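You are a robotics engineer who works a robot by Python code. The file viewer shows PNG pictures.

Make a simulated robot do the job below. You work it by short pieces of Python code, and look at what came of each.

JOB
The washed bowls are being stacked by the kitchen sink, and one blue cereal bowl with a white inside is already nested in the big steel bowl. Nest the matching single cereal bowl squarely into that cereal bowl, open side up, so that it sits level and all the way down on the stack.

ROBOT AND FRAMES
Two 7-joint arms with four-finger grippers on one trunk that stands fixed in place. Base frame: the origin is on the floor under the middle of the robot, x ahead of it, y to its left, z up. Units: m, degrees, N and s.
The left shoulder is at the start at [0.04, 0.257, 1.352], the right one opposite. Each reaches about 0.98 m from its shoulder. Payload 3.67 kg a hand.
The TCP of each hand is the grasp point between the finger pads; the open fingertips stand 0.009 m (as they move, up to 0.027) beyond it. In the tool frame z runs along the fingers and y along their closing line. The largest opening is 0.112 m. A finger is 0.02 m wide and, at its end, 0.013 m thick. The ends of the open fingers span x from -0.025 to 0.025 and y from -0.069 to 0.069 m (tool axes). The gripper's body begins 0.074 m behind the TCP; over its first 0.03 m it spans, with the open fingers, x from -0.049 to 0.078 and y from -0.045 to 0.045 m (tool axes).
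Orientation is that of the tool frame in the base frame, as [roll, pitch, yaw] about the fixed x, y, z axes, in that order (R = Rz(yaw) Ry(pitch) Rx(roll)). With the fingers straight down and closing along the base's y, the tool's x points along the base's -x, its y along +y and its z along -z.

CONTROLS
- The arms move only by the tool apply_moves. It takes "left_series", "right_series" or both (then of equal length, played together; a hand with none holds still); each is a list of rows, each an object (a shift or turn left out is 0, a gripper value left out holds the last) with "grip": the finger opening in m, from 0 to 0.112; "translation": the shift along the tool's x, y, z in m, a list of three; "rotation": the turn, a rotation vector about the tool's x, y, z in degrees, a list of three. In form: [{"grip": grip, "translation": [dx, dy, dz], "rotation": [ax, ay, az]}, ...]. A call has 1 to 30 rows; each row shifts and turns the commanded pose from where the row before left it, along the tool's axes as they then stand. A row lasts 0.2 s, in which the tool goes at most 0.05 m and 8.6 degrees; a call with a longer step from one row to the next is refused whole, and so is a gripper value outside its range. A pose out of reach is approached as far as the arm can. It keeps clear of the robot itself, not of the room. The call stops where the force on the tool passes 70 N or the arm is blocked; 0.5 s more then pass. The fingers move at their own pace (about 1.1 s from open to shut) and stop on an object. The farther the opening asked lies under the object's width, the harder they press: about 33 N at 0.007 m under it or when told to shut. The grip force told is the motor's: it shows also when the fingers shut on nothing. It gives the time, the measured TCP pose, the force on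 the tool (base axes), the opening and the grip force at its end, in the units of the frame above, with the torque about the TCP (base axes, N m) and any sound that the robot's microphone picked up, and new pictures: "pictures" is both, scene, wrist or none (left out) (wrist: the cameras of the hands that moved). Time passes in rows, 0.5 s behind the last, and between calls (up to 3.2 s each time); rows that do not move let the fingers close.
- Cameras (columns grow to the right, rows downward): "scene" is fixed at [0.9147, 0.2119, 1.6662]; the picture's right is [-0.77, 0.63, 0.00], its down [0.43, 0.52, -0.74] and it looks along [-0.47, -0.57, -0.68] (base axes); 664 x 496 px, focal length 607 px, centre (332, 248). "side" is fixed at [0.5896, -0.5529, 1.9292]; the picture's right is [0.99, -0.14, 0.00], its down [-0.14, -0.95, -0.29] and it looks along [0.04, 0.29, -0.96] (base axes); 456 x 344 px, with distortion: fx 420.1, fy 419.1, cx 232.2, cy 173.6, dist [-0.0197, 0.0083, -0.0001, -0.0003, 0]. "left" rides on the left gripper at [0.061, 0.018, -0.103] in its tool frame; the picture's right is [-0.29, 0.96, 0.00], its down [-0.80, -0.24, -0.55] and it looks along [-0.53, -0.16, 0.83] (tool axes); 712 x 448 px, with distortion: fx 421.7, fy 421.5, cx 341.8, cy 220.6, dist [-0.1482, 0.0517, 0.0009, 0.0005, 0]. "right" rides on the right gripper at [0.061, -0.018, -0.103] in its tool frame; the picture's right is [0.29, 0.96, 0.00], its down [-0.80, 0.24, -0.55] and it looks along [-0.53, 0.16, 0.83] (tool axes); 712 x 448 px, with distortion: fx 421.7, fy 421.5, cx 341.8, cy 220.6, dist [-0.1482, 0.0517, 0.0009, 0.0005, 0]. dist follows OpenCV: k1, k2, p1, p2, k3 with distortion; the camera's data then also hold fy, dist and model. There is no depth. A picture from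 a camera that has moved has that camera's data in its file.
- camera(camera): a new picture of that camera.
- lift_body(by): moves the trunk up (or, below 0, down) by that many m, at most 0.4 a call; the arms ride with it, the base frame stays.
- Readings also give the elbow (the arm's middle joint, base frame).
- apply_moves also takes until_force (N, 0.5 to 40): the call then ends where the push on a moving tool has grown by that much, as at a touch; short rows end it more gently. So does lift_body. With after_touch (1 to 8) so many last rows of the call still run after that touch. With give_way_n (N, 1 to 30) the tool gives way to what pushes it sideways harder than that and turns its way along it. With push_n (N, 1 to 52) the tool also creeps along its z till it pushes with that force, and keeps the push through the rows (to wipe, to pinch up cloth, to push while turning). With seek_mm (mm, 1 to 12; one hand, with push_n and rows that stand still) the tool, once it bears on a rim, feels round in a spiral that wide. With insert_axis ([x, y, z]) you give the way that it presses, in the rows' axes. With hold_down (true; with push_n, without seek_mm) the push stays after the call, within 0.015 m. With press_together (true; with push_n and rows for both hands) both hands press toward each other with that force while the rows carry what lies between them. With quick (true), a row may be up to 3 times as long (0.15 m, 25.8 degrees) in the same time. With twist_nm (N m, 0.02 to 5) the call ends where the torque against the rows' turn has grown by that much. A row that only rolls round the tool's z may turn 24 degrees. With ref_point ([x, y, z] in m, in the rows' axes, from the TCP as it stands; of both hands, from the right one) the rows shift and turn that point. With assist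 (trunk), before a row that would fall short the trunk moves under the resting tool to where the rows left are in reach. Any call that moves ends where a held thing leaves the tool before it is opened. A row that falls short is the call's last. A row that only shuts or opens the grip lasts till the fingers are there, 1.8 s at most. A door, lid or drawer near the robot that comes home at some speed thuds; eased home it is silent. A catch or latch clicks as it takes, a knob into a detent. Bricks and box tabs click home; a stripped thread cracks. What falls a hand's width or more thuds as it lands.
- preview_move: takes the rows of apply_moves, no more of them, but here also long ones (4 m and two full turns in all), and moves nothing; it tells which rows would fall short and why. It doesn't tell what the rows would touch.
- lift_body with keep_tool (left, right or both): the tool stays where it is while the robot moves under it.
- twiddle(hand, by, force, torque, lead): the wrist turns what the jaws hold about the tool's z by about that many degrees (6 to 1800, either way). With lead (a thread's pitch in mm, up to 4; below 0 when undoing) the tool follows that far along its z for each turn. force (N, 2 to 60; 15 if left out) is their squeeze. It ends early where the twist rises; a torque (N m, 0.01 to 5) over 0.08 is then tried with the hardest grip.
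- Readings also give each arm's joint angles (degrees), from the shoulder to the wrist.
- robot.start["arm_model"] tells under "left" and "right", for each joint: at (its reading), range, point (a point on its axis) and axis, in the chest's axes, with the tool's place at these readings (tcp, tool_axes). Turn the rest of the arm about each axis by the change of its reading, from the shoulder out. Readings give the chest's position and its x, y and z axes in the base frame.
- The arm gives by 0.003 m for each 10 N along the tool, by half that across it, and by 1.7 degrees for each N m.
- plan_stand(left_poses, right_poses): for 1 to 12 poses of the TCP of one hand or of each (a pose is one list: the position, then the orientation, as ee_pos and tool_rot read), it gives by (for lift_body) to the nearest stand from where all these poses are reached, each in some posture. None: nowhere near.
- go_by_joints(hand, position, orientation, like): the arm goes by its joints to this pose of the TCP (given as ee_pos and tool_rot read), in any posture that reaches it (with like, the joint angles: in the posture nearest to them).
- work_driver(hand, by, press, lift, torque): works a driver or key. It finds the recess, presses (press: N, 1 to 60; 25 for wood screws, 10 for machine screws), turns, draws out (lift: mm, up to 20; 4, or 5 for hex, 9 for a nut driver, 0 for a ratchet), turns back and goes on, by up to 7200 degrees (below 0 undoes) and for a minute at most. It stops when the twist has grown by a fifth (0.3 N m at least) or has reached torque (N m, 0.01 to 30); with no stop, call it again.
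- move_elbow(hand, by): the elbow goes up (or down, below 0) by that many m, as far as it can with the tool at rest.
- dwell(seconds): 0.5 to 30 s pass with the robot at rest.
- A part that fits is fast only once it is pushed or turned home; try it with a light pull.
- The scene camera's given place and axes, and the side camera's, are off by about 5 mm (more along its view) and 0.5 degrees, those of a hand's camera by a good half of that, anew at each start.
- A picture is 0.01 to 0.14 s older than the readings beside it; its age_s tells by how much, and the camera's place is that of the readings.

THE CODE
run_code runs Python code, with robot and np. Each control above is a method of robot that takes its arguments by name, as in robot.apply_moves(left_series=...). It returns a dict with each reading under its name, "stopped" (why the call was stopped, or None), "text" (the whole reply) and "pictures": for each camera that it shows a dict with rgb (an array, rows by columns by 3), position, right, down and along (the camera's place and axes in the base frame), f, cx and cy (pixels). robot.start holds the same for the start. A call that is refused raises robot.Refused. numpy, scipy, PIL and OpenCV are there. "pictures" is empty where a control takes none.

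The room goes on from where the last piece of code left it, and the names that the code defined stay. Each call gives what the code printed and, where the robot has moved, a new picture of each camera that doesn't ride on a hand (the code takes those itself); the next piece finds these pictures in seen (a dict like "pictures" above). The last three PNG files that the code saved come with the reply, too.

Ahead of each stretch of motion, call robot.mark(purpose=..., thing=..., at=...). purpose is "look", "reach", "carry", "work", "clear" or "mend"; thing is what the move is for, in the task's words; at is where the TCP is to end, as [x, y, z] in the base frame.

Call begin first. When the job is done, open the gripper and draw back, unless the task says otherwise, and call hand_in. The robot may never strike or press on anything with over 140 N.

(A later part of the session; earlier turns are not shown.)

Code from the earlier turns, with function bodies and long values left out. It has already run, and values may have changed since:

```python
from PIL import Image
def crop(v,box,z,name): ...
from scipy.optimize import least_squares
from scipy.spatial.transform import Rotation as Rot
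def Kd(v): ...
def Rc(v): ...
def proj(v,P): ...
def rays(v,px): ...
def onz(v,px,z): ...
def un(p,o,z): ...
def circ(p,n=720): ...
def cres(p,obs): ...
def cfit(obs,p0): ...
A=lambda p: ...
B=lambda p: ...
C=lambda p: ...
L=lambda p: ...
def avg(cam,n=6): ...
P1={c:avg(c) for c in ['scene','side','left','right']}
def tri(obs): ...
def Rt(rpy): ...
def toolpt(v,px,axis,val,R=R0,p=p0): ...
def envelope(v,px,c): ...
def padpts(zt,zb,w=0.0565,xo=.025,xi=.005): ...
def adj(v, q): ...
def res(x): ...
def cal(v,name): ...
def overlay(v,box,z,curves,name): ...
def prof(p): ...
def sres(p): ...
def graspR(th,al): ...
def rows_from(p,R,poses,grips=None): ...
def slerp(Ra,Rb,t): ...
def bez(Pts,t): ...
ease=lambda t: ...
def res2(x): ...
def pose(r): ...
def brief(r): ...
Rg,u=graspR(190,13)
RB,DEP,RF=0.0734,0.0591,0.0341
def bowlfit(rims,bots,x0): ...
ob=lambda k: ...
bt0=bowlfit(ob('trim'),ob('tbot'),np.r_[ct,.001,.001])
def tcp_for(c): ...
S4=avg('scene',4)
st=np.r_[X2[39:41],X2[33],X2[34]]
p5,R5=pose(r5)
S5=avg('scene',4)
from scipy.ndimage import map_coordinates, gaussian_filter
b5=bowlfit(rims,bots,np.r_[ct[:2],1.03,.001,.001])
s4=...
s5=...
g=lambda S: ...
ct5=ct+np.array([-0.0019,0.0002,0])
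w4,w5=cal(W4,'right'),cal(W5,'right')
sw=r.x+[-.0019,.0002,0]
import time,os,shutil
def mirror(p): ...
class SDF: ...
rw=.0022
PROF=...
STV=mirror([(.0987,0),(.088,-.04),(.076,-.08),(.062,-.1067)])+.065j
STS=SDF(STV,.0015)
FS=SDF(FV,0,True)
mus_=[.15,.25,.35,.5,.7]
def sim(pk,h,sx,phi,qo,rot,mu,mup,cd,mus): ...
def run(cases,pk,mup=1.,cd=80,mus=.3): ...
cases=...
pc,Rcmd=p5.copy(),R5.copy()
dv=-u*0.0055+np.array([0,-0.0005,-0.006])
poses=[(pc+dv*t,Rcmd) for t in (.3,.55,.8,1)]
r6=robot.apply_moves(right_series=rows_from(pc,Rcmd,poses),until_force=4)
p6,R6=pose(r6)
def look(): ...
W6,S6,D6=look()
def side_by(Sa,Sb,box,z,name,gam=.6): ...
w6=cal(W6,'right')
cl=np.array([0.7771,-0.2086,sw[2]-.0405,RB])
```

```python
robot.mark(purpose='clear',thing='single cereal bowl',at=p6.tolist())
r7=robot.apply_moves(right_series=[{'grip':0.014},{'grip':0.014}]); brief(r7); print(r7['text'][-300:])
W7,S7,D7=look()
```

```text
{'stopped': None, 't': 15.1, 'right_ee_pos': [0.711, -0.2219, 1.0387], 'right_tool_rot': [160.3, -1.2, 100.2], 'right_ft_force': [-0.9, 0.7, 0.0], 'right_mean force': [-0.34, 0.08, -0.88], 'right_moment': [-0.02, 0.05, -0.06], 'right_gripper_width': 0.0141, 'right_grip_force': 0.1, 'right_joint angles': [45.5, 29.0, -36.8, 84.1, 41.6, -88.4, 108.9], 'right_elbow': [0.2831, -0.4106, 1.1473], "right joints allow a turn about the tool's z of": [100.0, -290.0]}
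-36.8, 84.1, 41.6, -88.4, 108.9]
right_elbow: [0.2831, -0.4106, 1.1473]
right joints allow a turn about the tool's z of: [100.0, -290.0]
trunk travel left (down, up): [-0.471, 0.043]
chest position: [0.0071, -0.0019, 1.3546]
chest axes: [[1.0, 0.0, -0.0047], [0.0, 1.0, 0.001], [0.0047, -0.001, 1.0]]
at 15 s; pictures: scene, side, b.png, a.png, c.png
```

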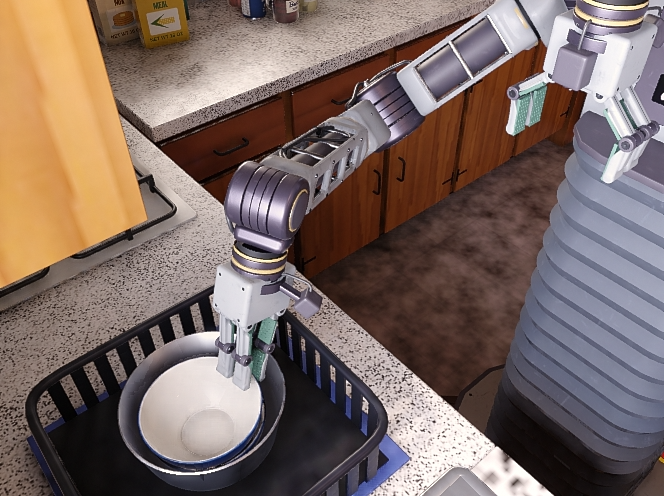

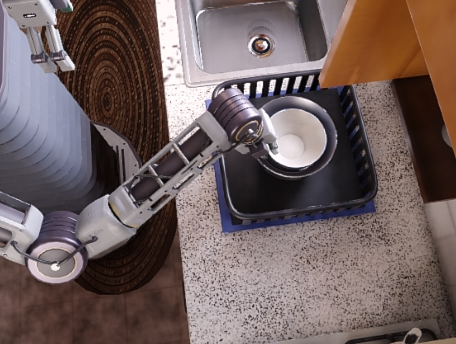

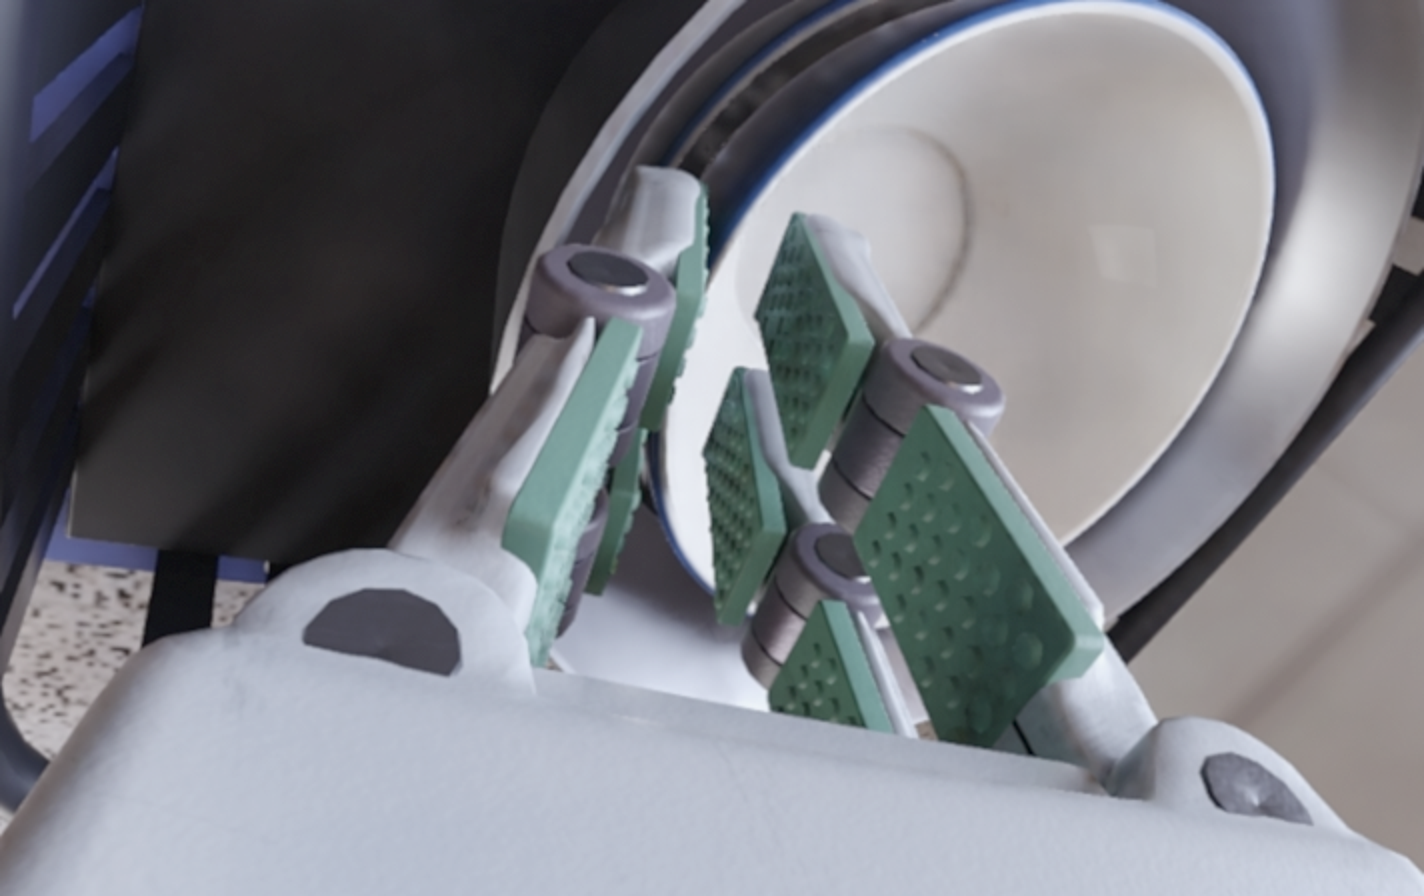

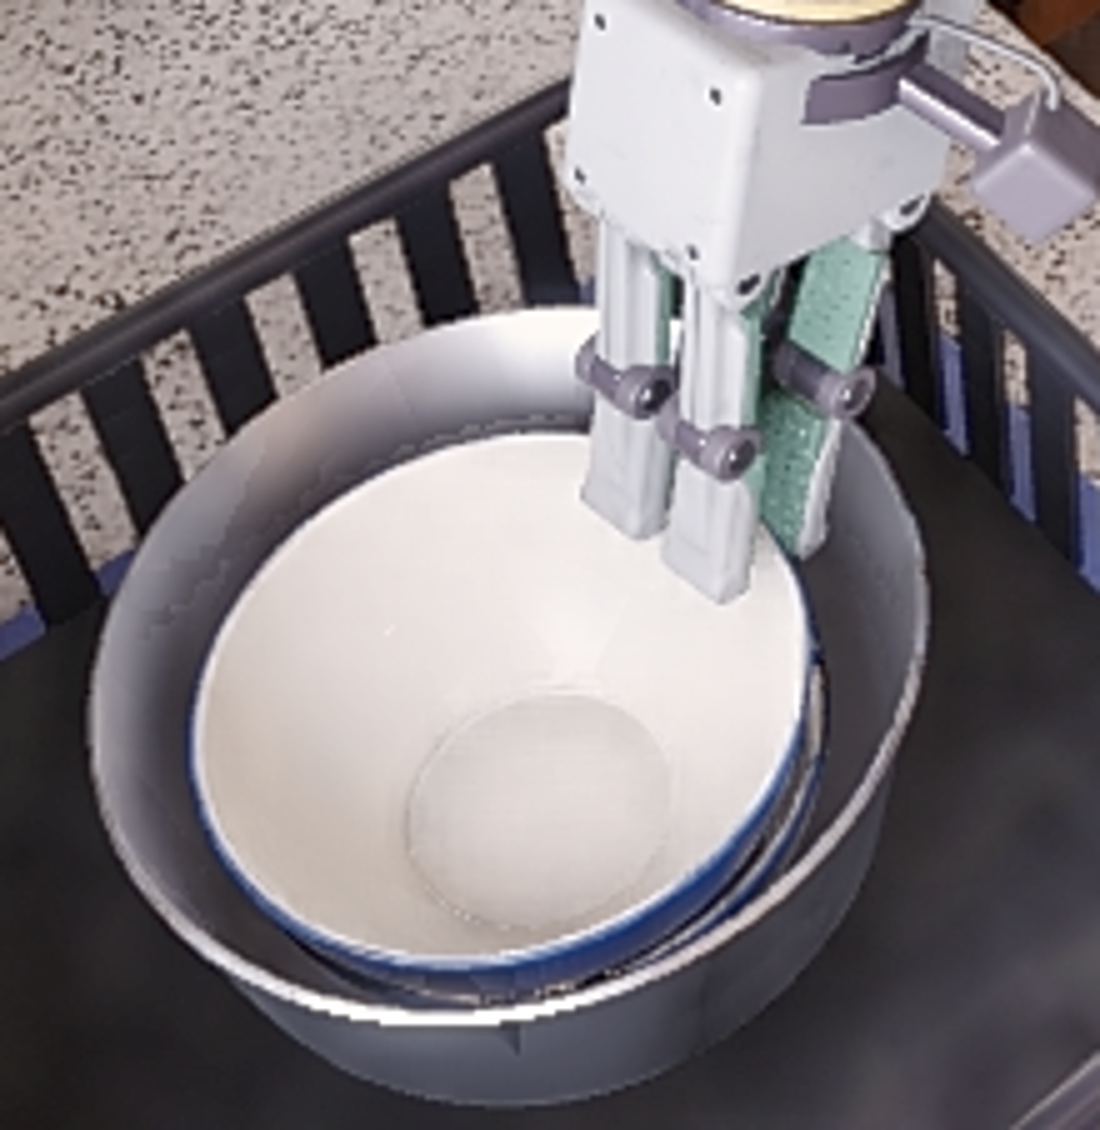

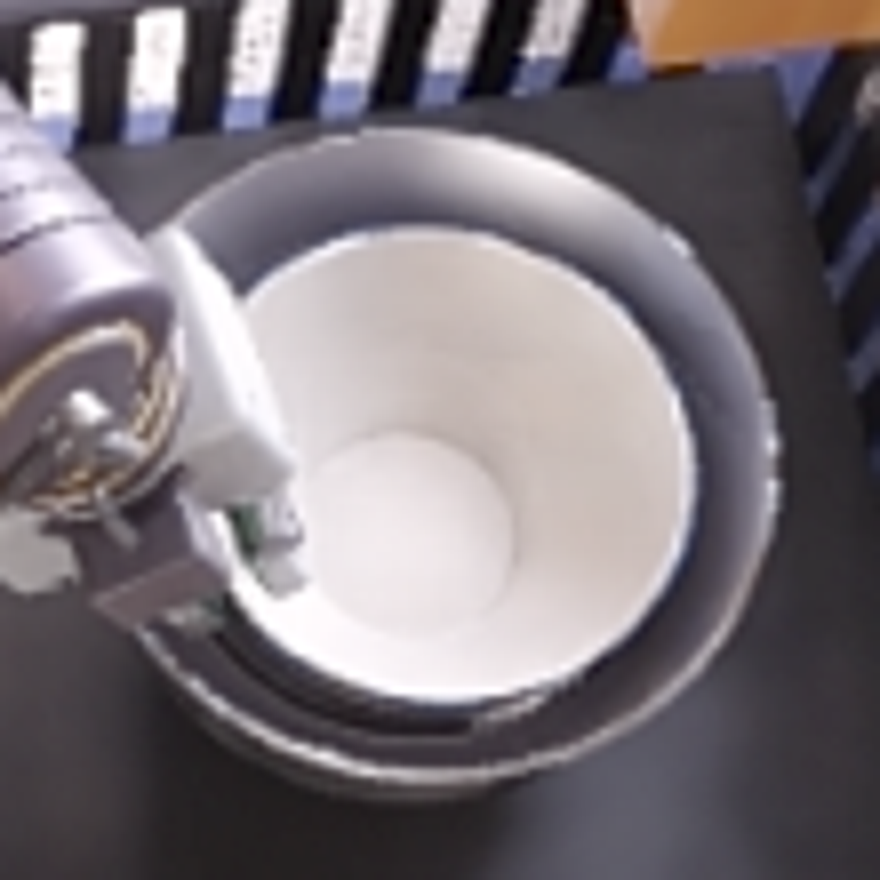

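```python
def edgepts(v,x,mask=None,rng=3.0,n=72):
    # sub-pixel white-to-blue edge along the outward normal of the projected rim
    c=proj(v,circ(np.r_[x[:3],RB,x[3:]],n)); t=np.roll(c,-1,0)-np.roll(c,1,0); nn=np.c_[t[:,1],-t[:,0]]; nn/=np.linalg.norm(nn,axis=1)[:,None]
    nn*=np.sign(((c-c.mean(0))*nn).sum(1))[:,None]; red=v['rgb'][...,0].astype(float); o=np.arange(-rng,rng+.01,.1); out=[]
    for p,d in zip(c,nn):
        if mask and mask(p): continue
        q=p+o[:,None]*d; pr=gaussian_filter(map_coordinates(red,q.T[::-1],order=1,mode='nearest'),5); gr=np.gradient(pr); i=np.argmin(gr)
        if 3<i<len(o)-4 and gr[i]<-2.5: out.append(q[i])
    return np.array(out)
def autofit(views,x,bots=None):
    for it in range(3):
        rims=[(v,edgepts(v,x,m,4 if it==0 else 2)) for v,m in views]
        def f(x):
            nrm=Rot.from_rotvec([x[3],x[4],0]).apply([0,0,1])
            return np.r_[cres(np.r_[x[:3],RB,x[3:]],rims),cres(np.r_[x[:3]-DEP*nrm,RF,x[3:]],bots) if bots else []]
        r=least_squares(f,x,x_scale=.01,loss='soft_l1',f_scale=.3); x=r.x
    print('centre',x[:3].round(4),'tilt',np.degrees(x[3:]).round(1),'rms',np.sqrt(np.mean(r.fun**2)).round(2),[len(p) for _,p in rims]); return x
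ms=lambda p:212<p[0]<262 and p[1]<388; md=lambda p:p[0]<274
a0=autofit([(cal(P1['scene'],'scene'),ms),(cal(P1['side'],'side'),md)],bt0)
a6=autofit([(cal(S6,'scene'),ms),(cal(D6,'side'),md)],b5+np.r_[p6-p5,0,0])
a7=autofit([(cal(S7,'scene'),ms),(cal(D7,'side'),md)],a6+[-.001,0,-.003,0,0.01])
a7=autofit([(cal(S7,'scene'),ms),(cal(D7,'side'),md)],a7,[(cal(S7,'scene'),un([(406,815),(430,750),(490,705),(560,692),(630,713),(672,790),(432,885),(490,923)],(100,270),5))])
vv=cal(S7,'scene'); vv['rgb']=(255*(vv['rgb']/255.)**.6).astype(np.uint8)
overlay(vv,(135,385,280,480),10,[(circ(np.r_[ct5,RB],120),'yellow')],'a.png')
vv=cal(D7,'side'); vv['rgb']=(255*(vv['rgb']/255.)**.5).astype(np.uint8)
overlay(vv,(255,140,335,185),14,[(circ(np.r_[ct5,RB],120),'yellow')],'b.png')
w=cal(W7,'right'); w['rgb']=(255*(w['rgb']/255.)**.6).astype(np.uint8)
overlay(w,(230,0,470,320),4,[(circ(cl,200),'yellow'),(circ(np.r_[sw,st[3]],200),'cyan')],'c.png')
```

```text
centre [ 0.7756 -0.2095  0.9971] tilt [0.1 0.1] rms 0.24 [60, 49]
centre [ 0.7813 -0.2088  1.0252] tilt [-0.2 -0.2] rms 0.33 [58, 53]
centre [ 0.7797 -0.2087  1.0218] tilt [-0.4  0.1] rms 0.31 [59, 51]
centre [ 0.7797 -0.2087  1.0219] tilt [-0.4  0.2] rms 0.36 [59, 51]
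at 15 s; pictures: a.png, b.png, c.png
```

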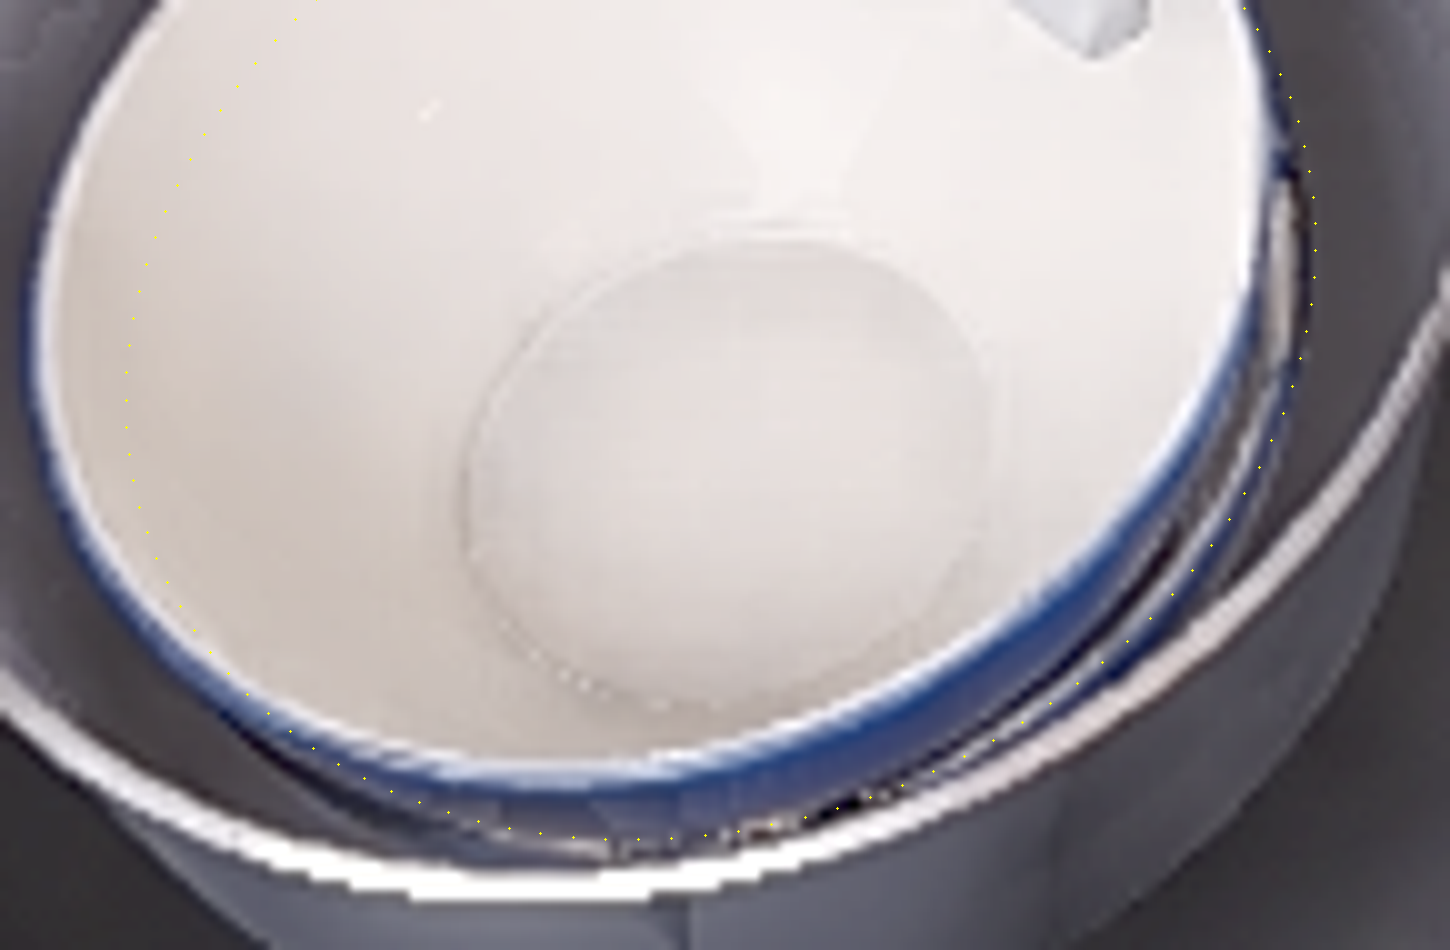

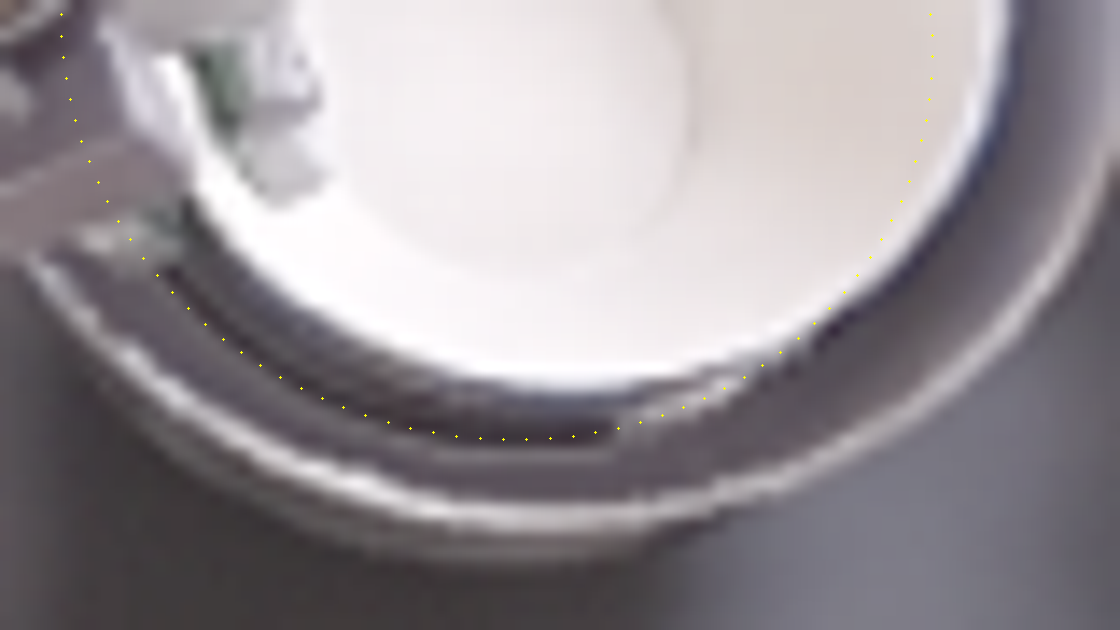

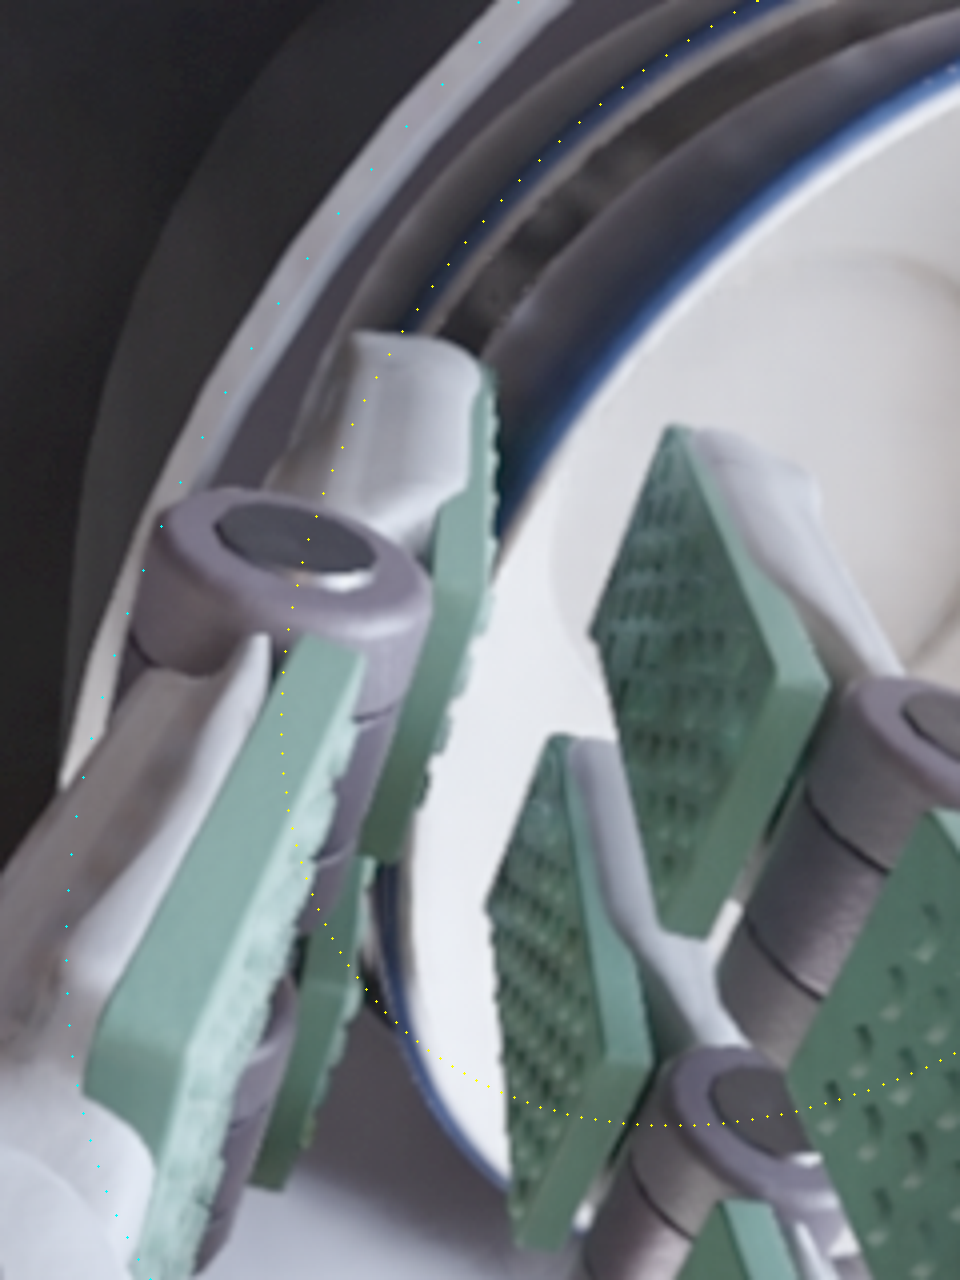

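```python
p7,R7=pose(r7)
Ct=(circ(np.r_[sw+[-.0005,0,0],st[3]-.0015])-p7)@R7; m=Ct[:,1]<0
for xx in (-.025,0,.025): print(Ct[m][np.argmin(abs(Ct[m][:,0]-xx))].round(4))
piv=np.array([0,-0.027,-0.009])
endp=p7+R7@piv-R7@Rot.from_euler('x',12,degrees=True).as_matrix()@piv
robot.mark(purpose='carry',thing='single cereal bowl',at=endp.round(4).tolist())
r8=robot.apply_moves(right_series=[{'rotation':[2,0,0]}]*3,ref_point=piv.tolist()); brief(r8)
W8,S8,D8=look()
md2=lambda p:p[0]<284
a8=autofit([(cal(S8,'scene'),ms),(cal(D8,'side'),md2)],a7+[-.002,0,-.003,0,0.0])
```

```text
[-0.0253 -0.0267 -0.01  ]
[-0.0002 -0.0305 -0.0108]
[ 0.025  -0.0281 -0.0094]
{'stopped': None, 't': 15.9, 'right_ee_pos': [0.7114, -0.2223, 1.0375], 'right_tool_rot': [166.0, -1.2, 100.1], 'right_ft_force': [0.9, 0.0, 0.7], 'right_moment': [-0.02, 0.05, 0.0], 'right_gripper_width': 0.0141, 'right_grip_force': 0.0, 'right_joint angles': [48.6, 26.7, -37.7, 79.0, 43.1, -93.0, 107.5], 'right_elbow': [0.2975, -0.3969, 1.1591], "right joints allow a turn about the tool's z of": [100.0, -290.0]}
centre [ 0.7787 -0.209   1.0215] tilt [-0.2 -0.6] rms 0.35 [59, 43]
at 16 s; pictures: scene, side, b.png, a.png, c.png
```

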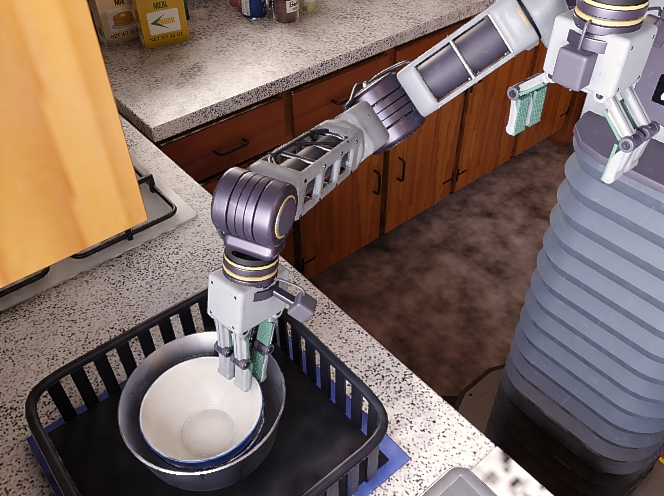

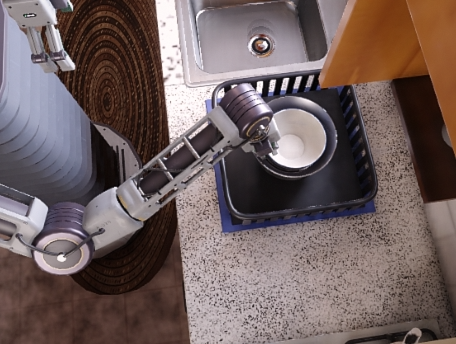

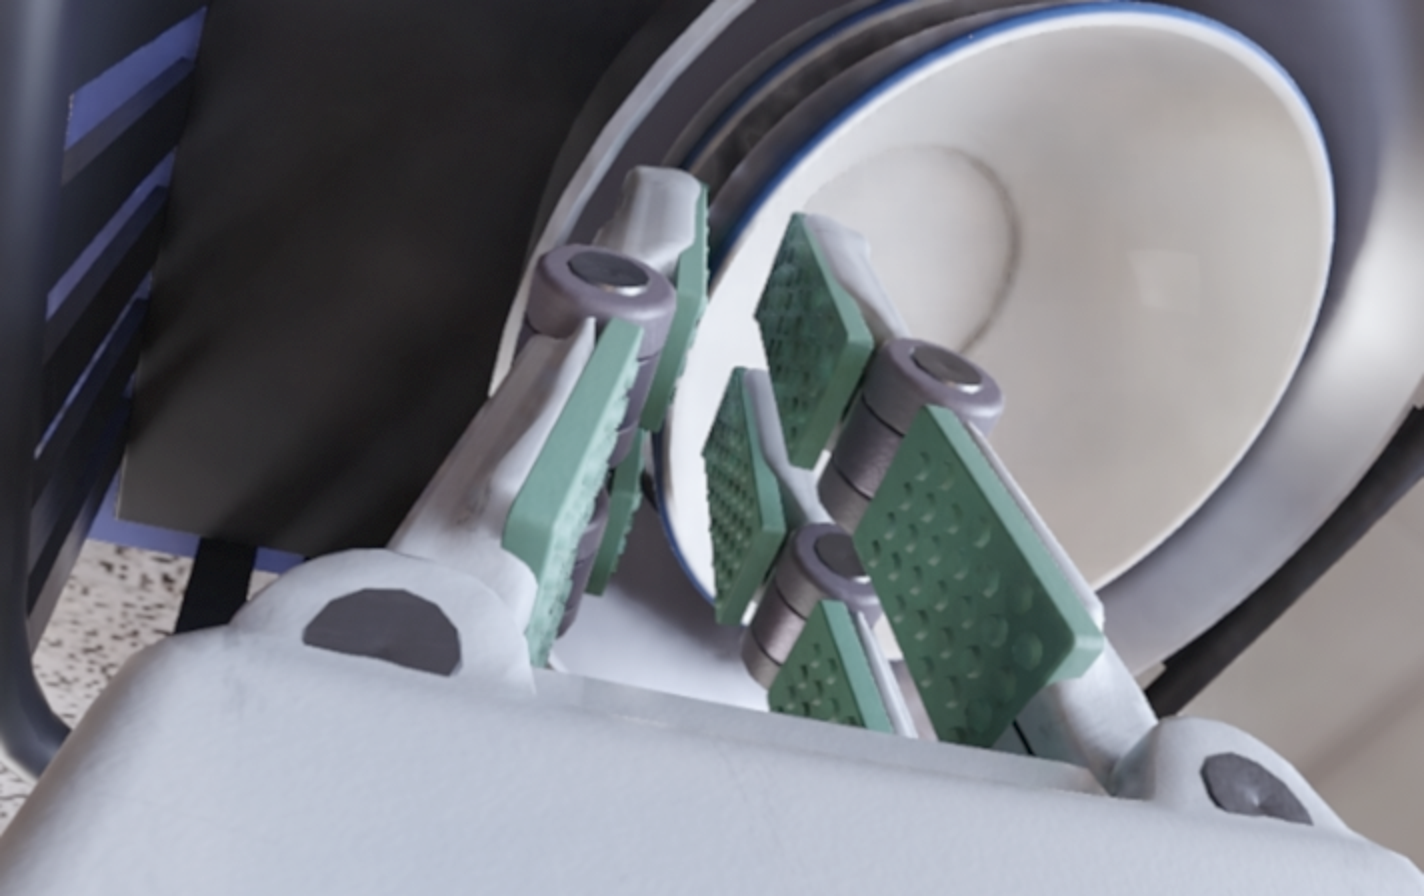

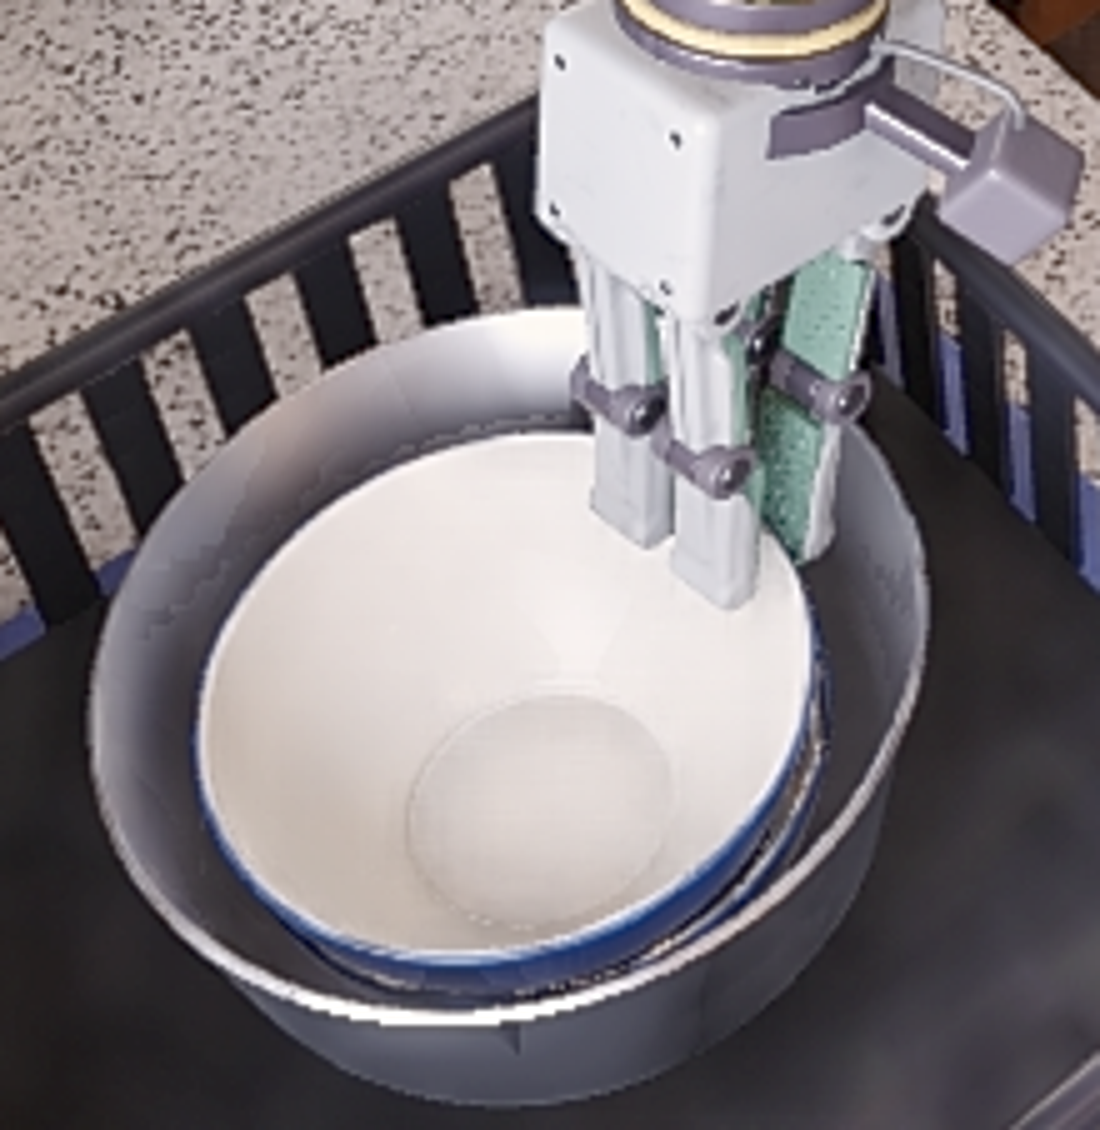

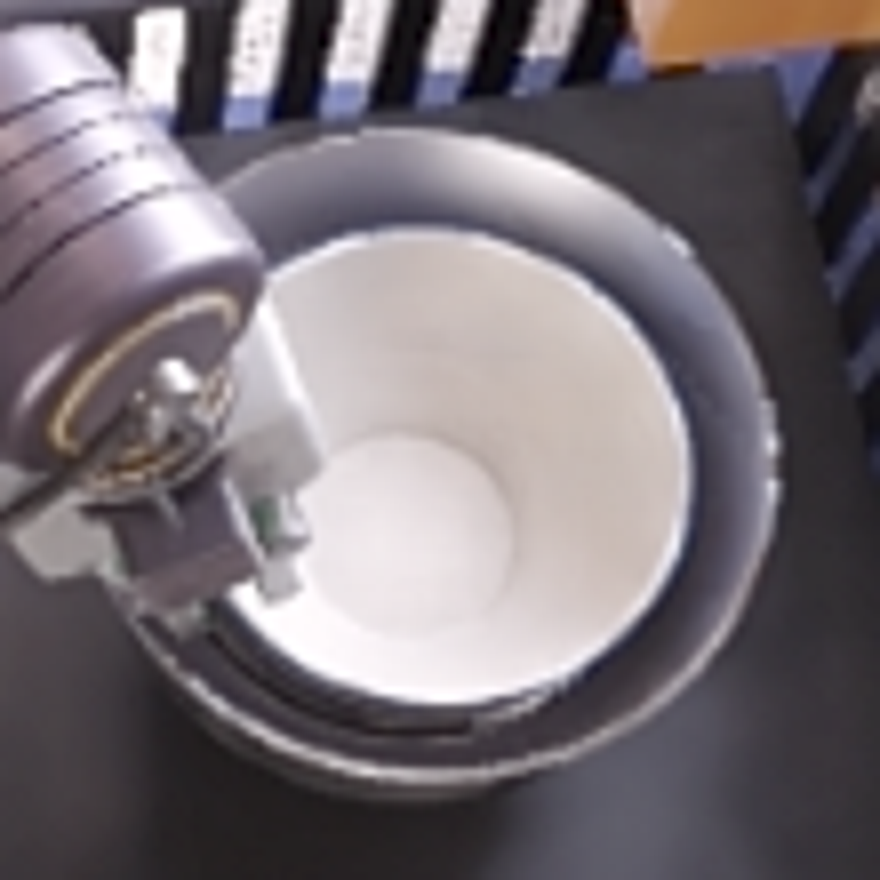

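```python
def gam(v,g): w=dict(v); w['rgb']=(255*(v['rgb']/255.)**g).astype(np.uint8); return w
def below(a,h):
    nrm=Rot.from_rotvec([a[3],a[4],0]).apply([0,0,1]); return np.r_[a[:3]-h*nrm,RB,a[3:]]
overlay(gam(cal(S8,'scene'),.6),(135,385,280,480),10,[(circ(below(a8,.0243),120),'yellow')],'a.png')
overlay(gam(cal(D8,'side'),.5),(255,140,335,185),14,[(circ(below(a8,.0243),120),'yellow')],'b.png')
dw=np.r_[.0012,.0003,.0012,0,0,0]
overlay(gam(cal(W8,'right'),.6),(230,0,560,320),4,[(circ(below(a8,.0243)+dw,200),'yellow'),(circ(below(a8,0)+dw,200),'red')],'c.png')
```

```text
at 16 s; pictures: a.png, b.png, c.png
```

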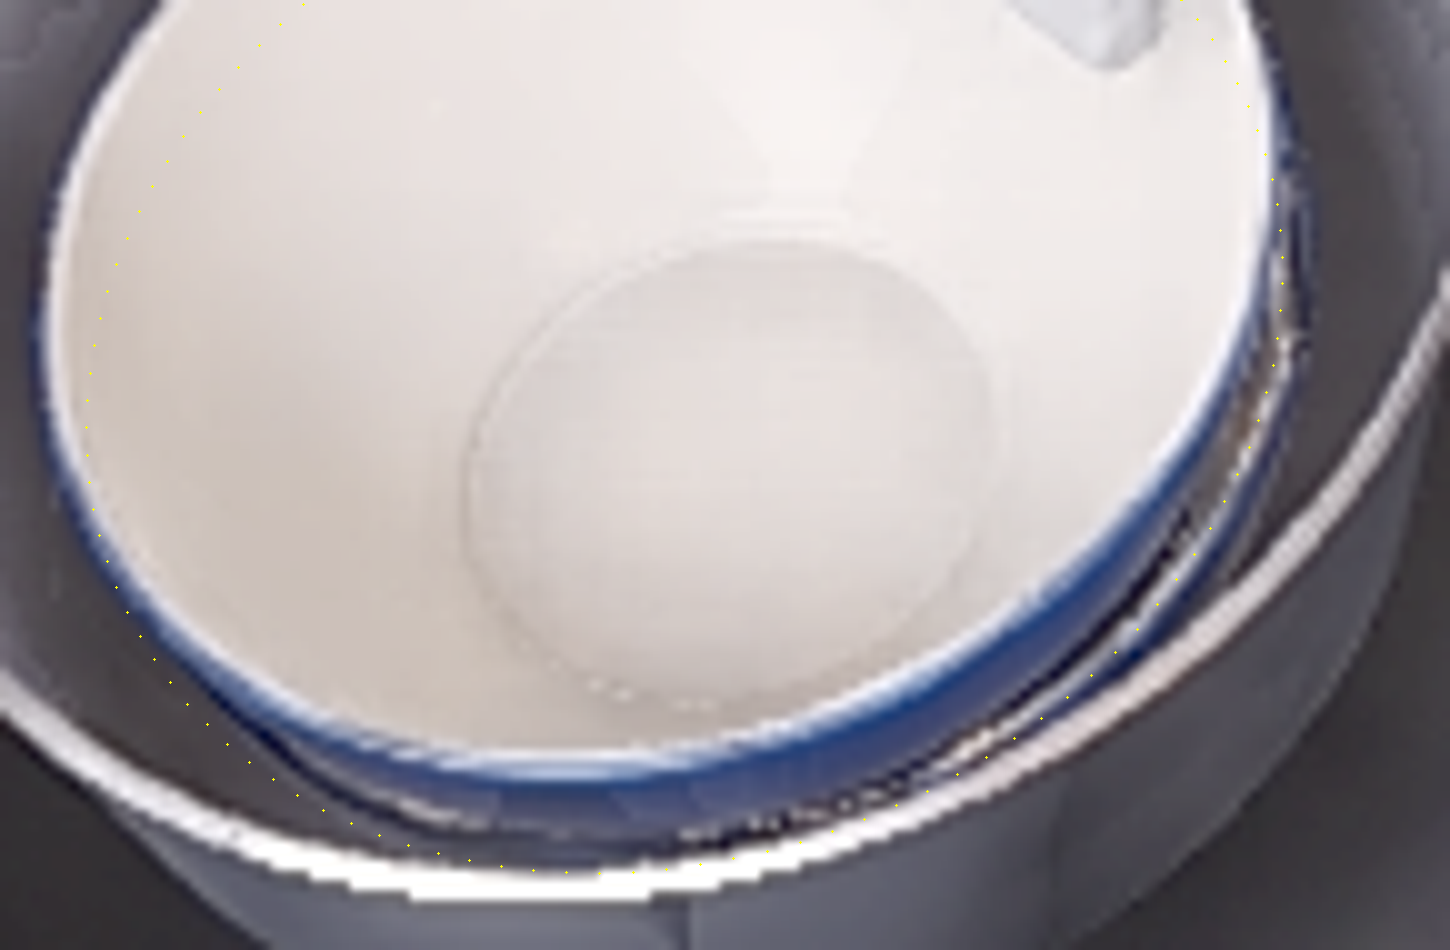

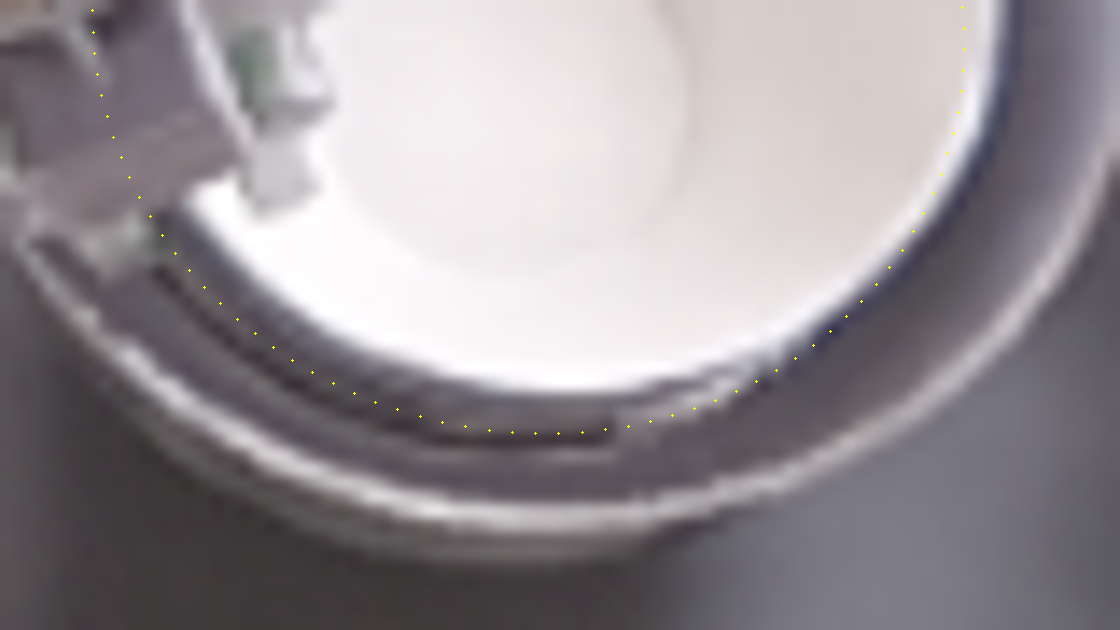

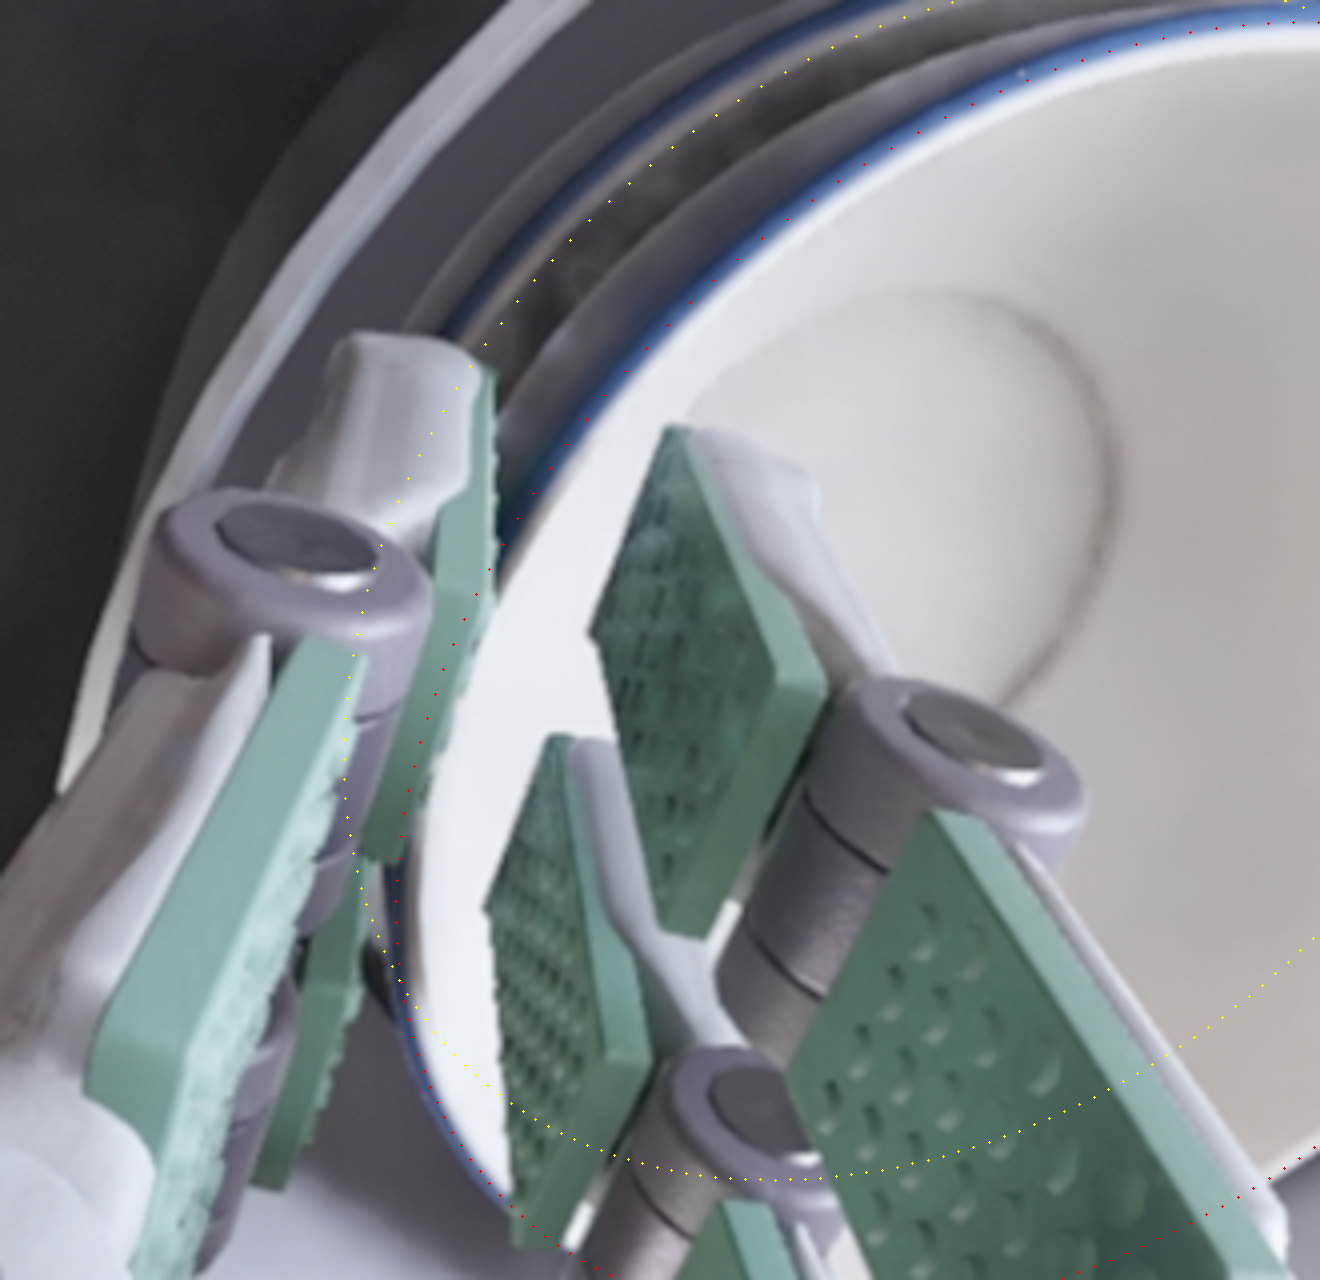

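```python
def mw(p): return p[1]<3 or (p[0]<385) or (p[1]>110 and p[0]<560)
w8=cal(W8,'right')
xw=autofit([(w8,mw)],a8+[.0018,-.0003,.0012,0,0])
e8=edgepts(w8,xw,mw,3); e8=np.r_[e8,un([(408,880),(412,1000),(440,1090),(495,1180)],(230,0),4)]
f8=un([(740,365),(820,308),(930,289),(1030,325),(1095,410),(1108,510),(1075,620),(1015,695)],(230,0),4)
def fw(q):
    w=adj(w8,q); b=below(a8,DEP); b[3]=RF
    return np.r_[cres(below(a8,0),[(w,e8)]),cres(b,[(w,f8)]),q[:3]/.004,q[3:]/.01]
r=least_squares(fw,np.zeros(6),x_scale=.003); qw=r.x; print((qw[:3]*1e3).round(1),np.degrees(qw[3:]).round(2),r.fun.std())
lo8=[(cal(S8,'scene'),un([(1292,250),(1290,345),(1258,450),(1215,535),(1160,610),(1100,668),(1030,720),(960,760),(470,830),(400,812),(340,785),(290,750)],(135,385),10)),
     (adj(w8,qw),un([(915,0),(800,48),(700,108),(600,188),(520,270),(465,335),(375,945)],(230,0),4)),
     (cal(D8,'side'),un([(740,385),(680,410),(600,428),(480,428),(380,400),(280,355),(200,290)],(255,140),14))]
l8=bowlfit(lo8,None,np.r_[ct5,0,0.01]); p,e=cfit(lo8,np.r_[ct5,RB]); print(p.round(4),e); print('upper',a8.round(4),'start lower',a0.round(4))
sx=lambda S,px:least_squares(lambda q:cres(np.r_[q,1.0405,st[3]],[(cal(S,'scene'),px)]),st[:2],x_scale=.01).x.round(4)
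print(sx(S4,s4),sx(S5,s5))
side_by(S5,S8,(205,385,290,480),9,'a.png'); side_by(S7,S8,(135,430,220,480),9,'b.png')
```

```text
centre [ 0.7799 -0.2085  1.0238] tilt [-0.1 -0.3] rms 0.24 [38]
[-2.5 -1.6  1. ] [ 0.24 -0.09 -0.06] 0.4807365999706822
centre [ 0.7772 -0.2093  0.999 ] tilt [-0.7 -3.7] rms 0.33
[ 0.7755 -0.2092  0.9957  0.0723] 0.35925990701087224
upper [ 0.7787 -0.209   1.0215 -0.0036 -0.0103] start lower [ 0.7756 -0.2095  0.9971  0.0023  0.0017]
[ 0.7762 -0.207 ] [ 0.7742 -0.2069]
at 16 s; pictures: a.png, b.png
```

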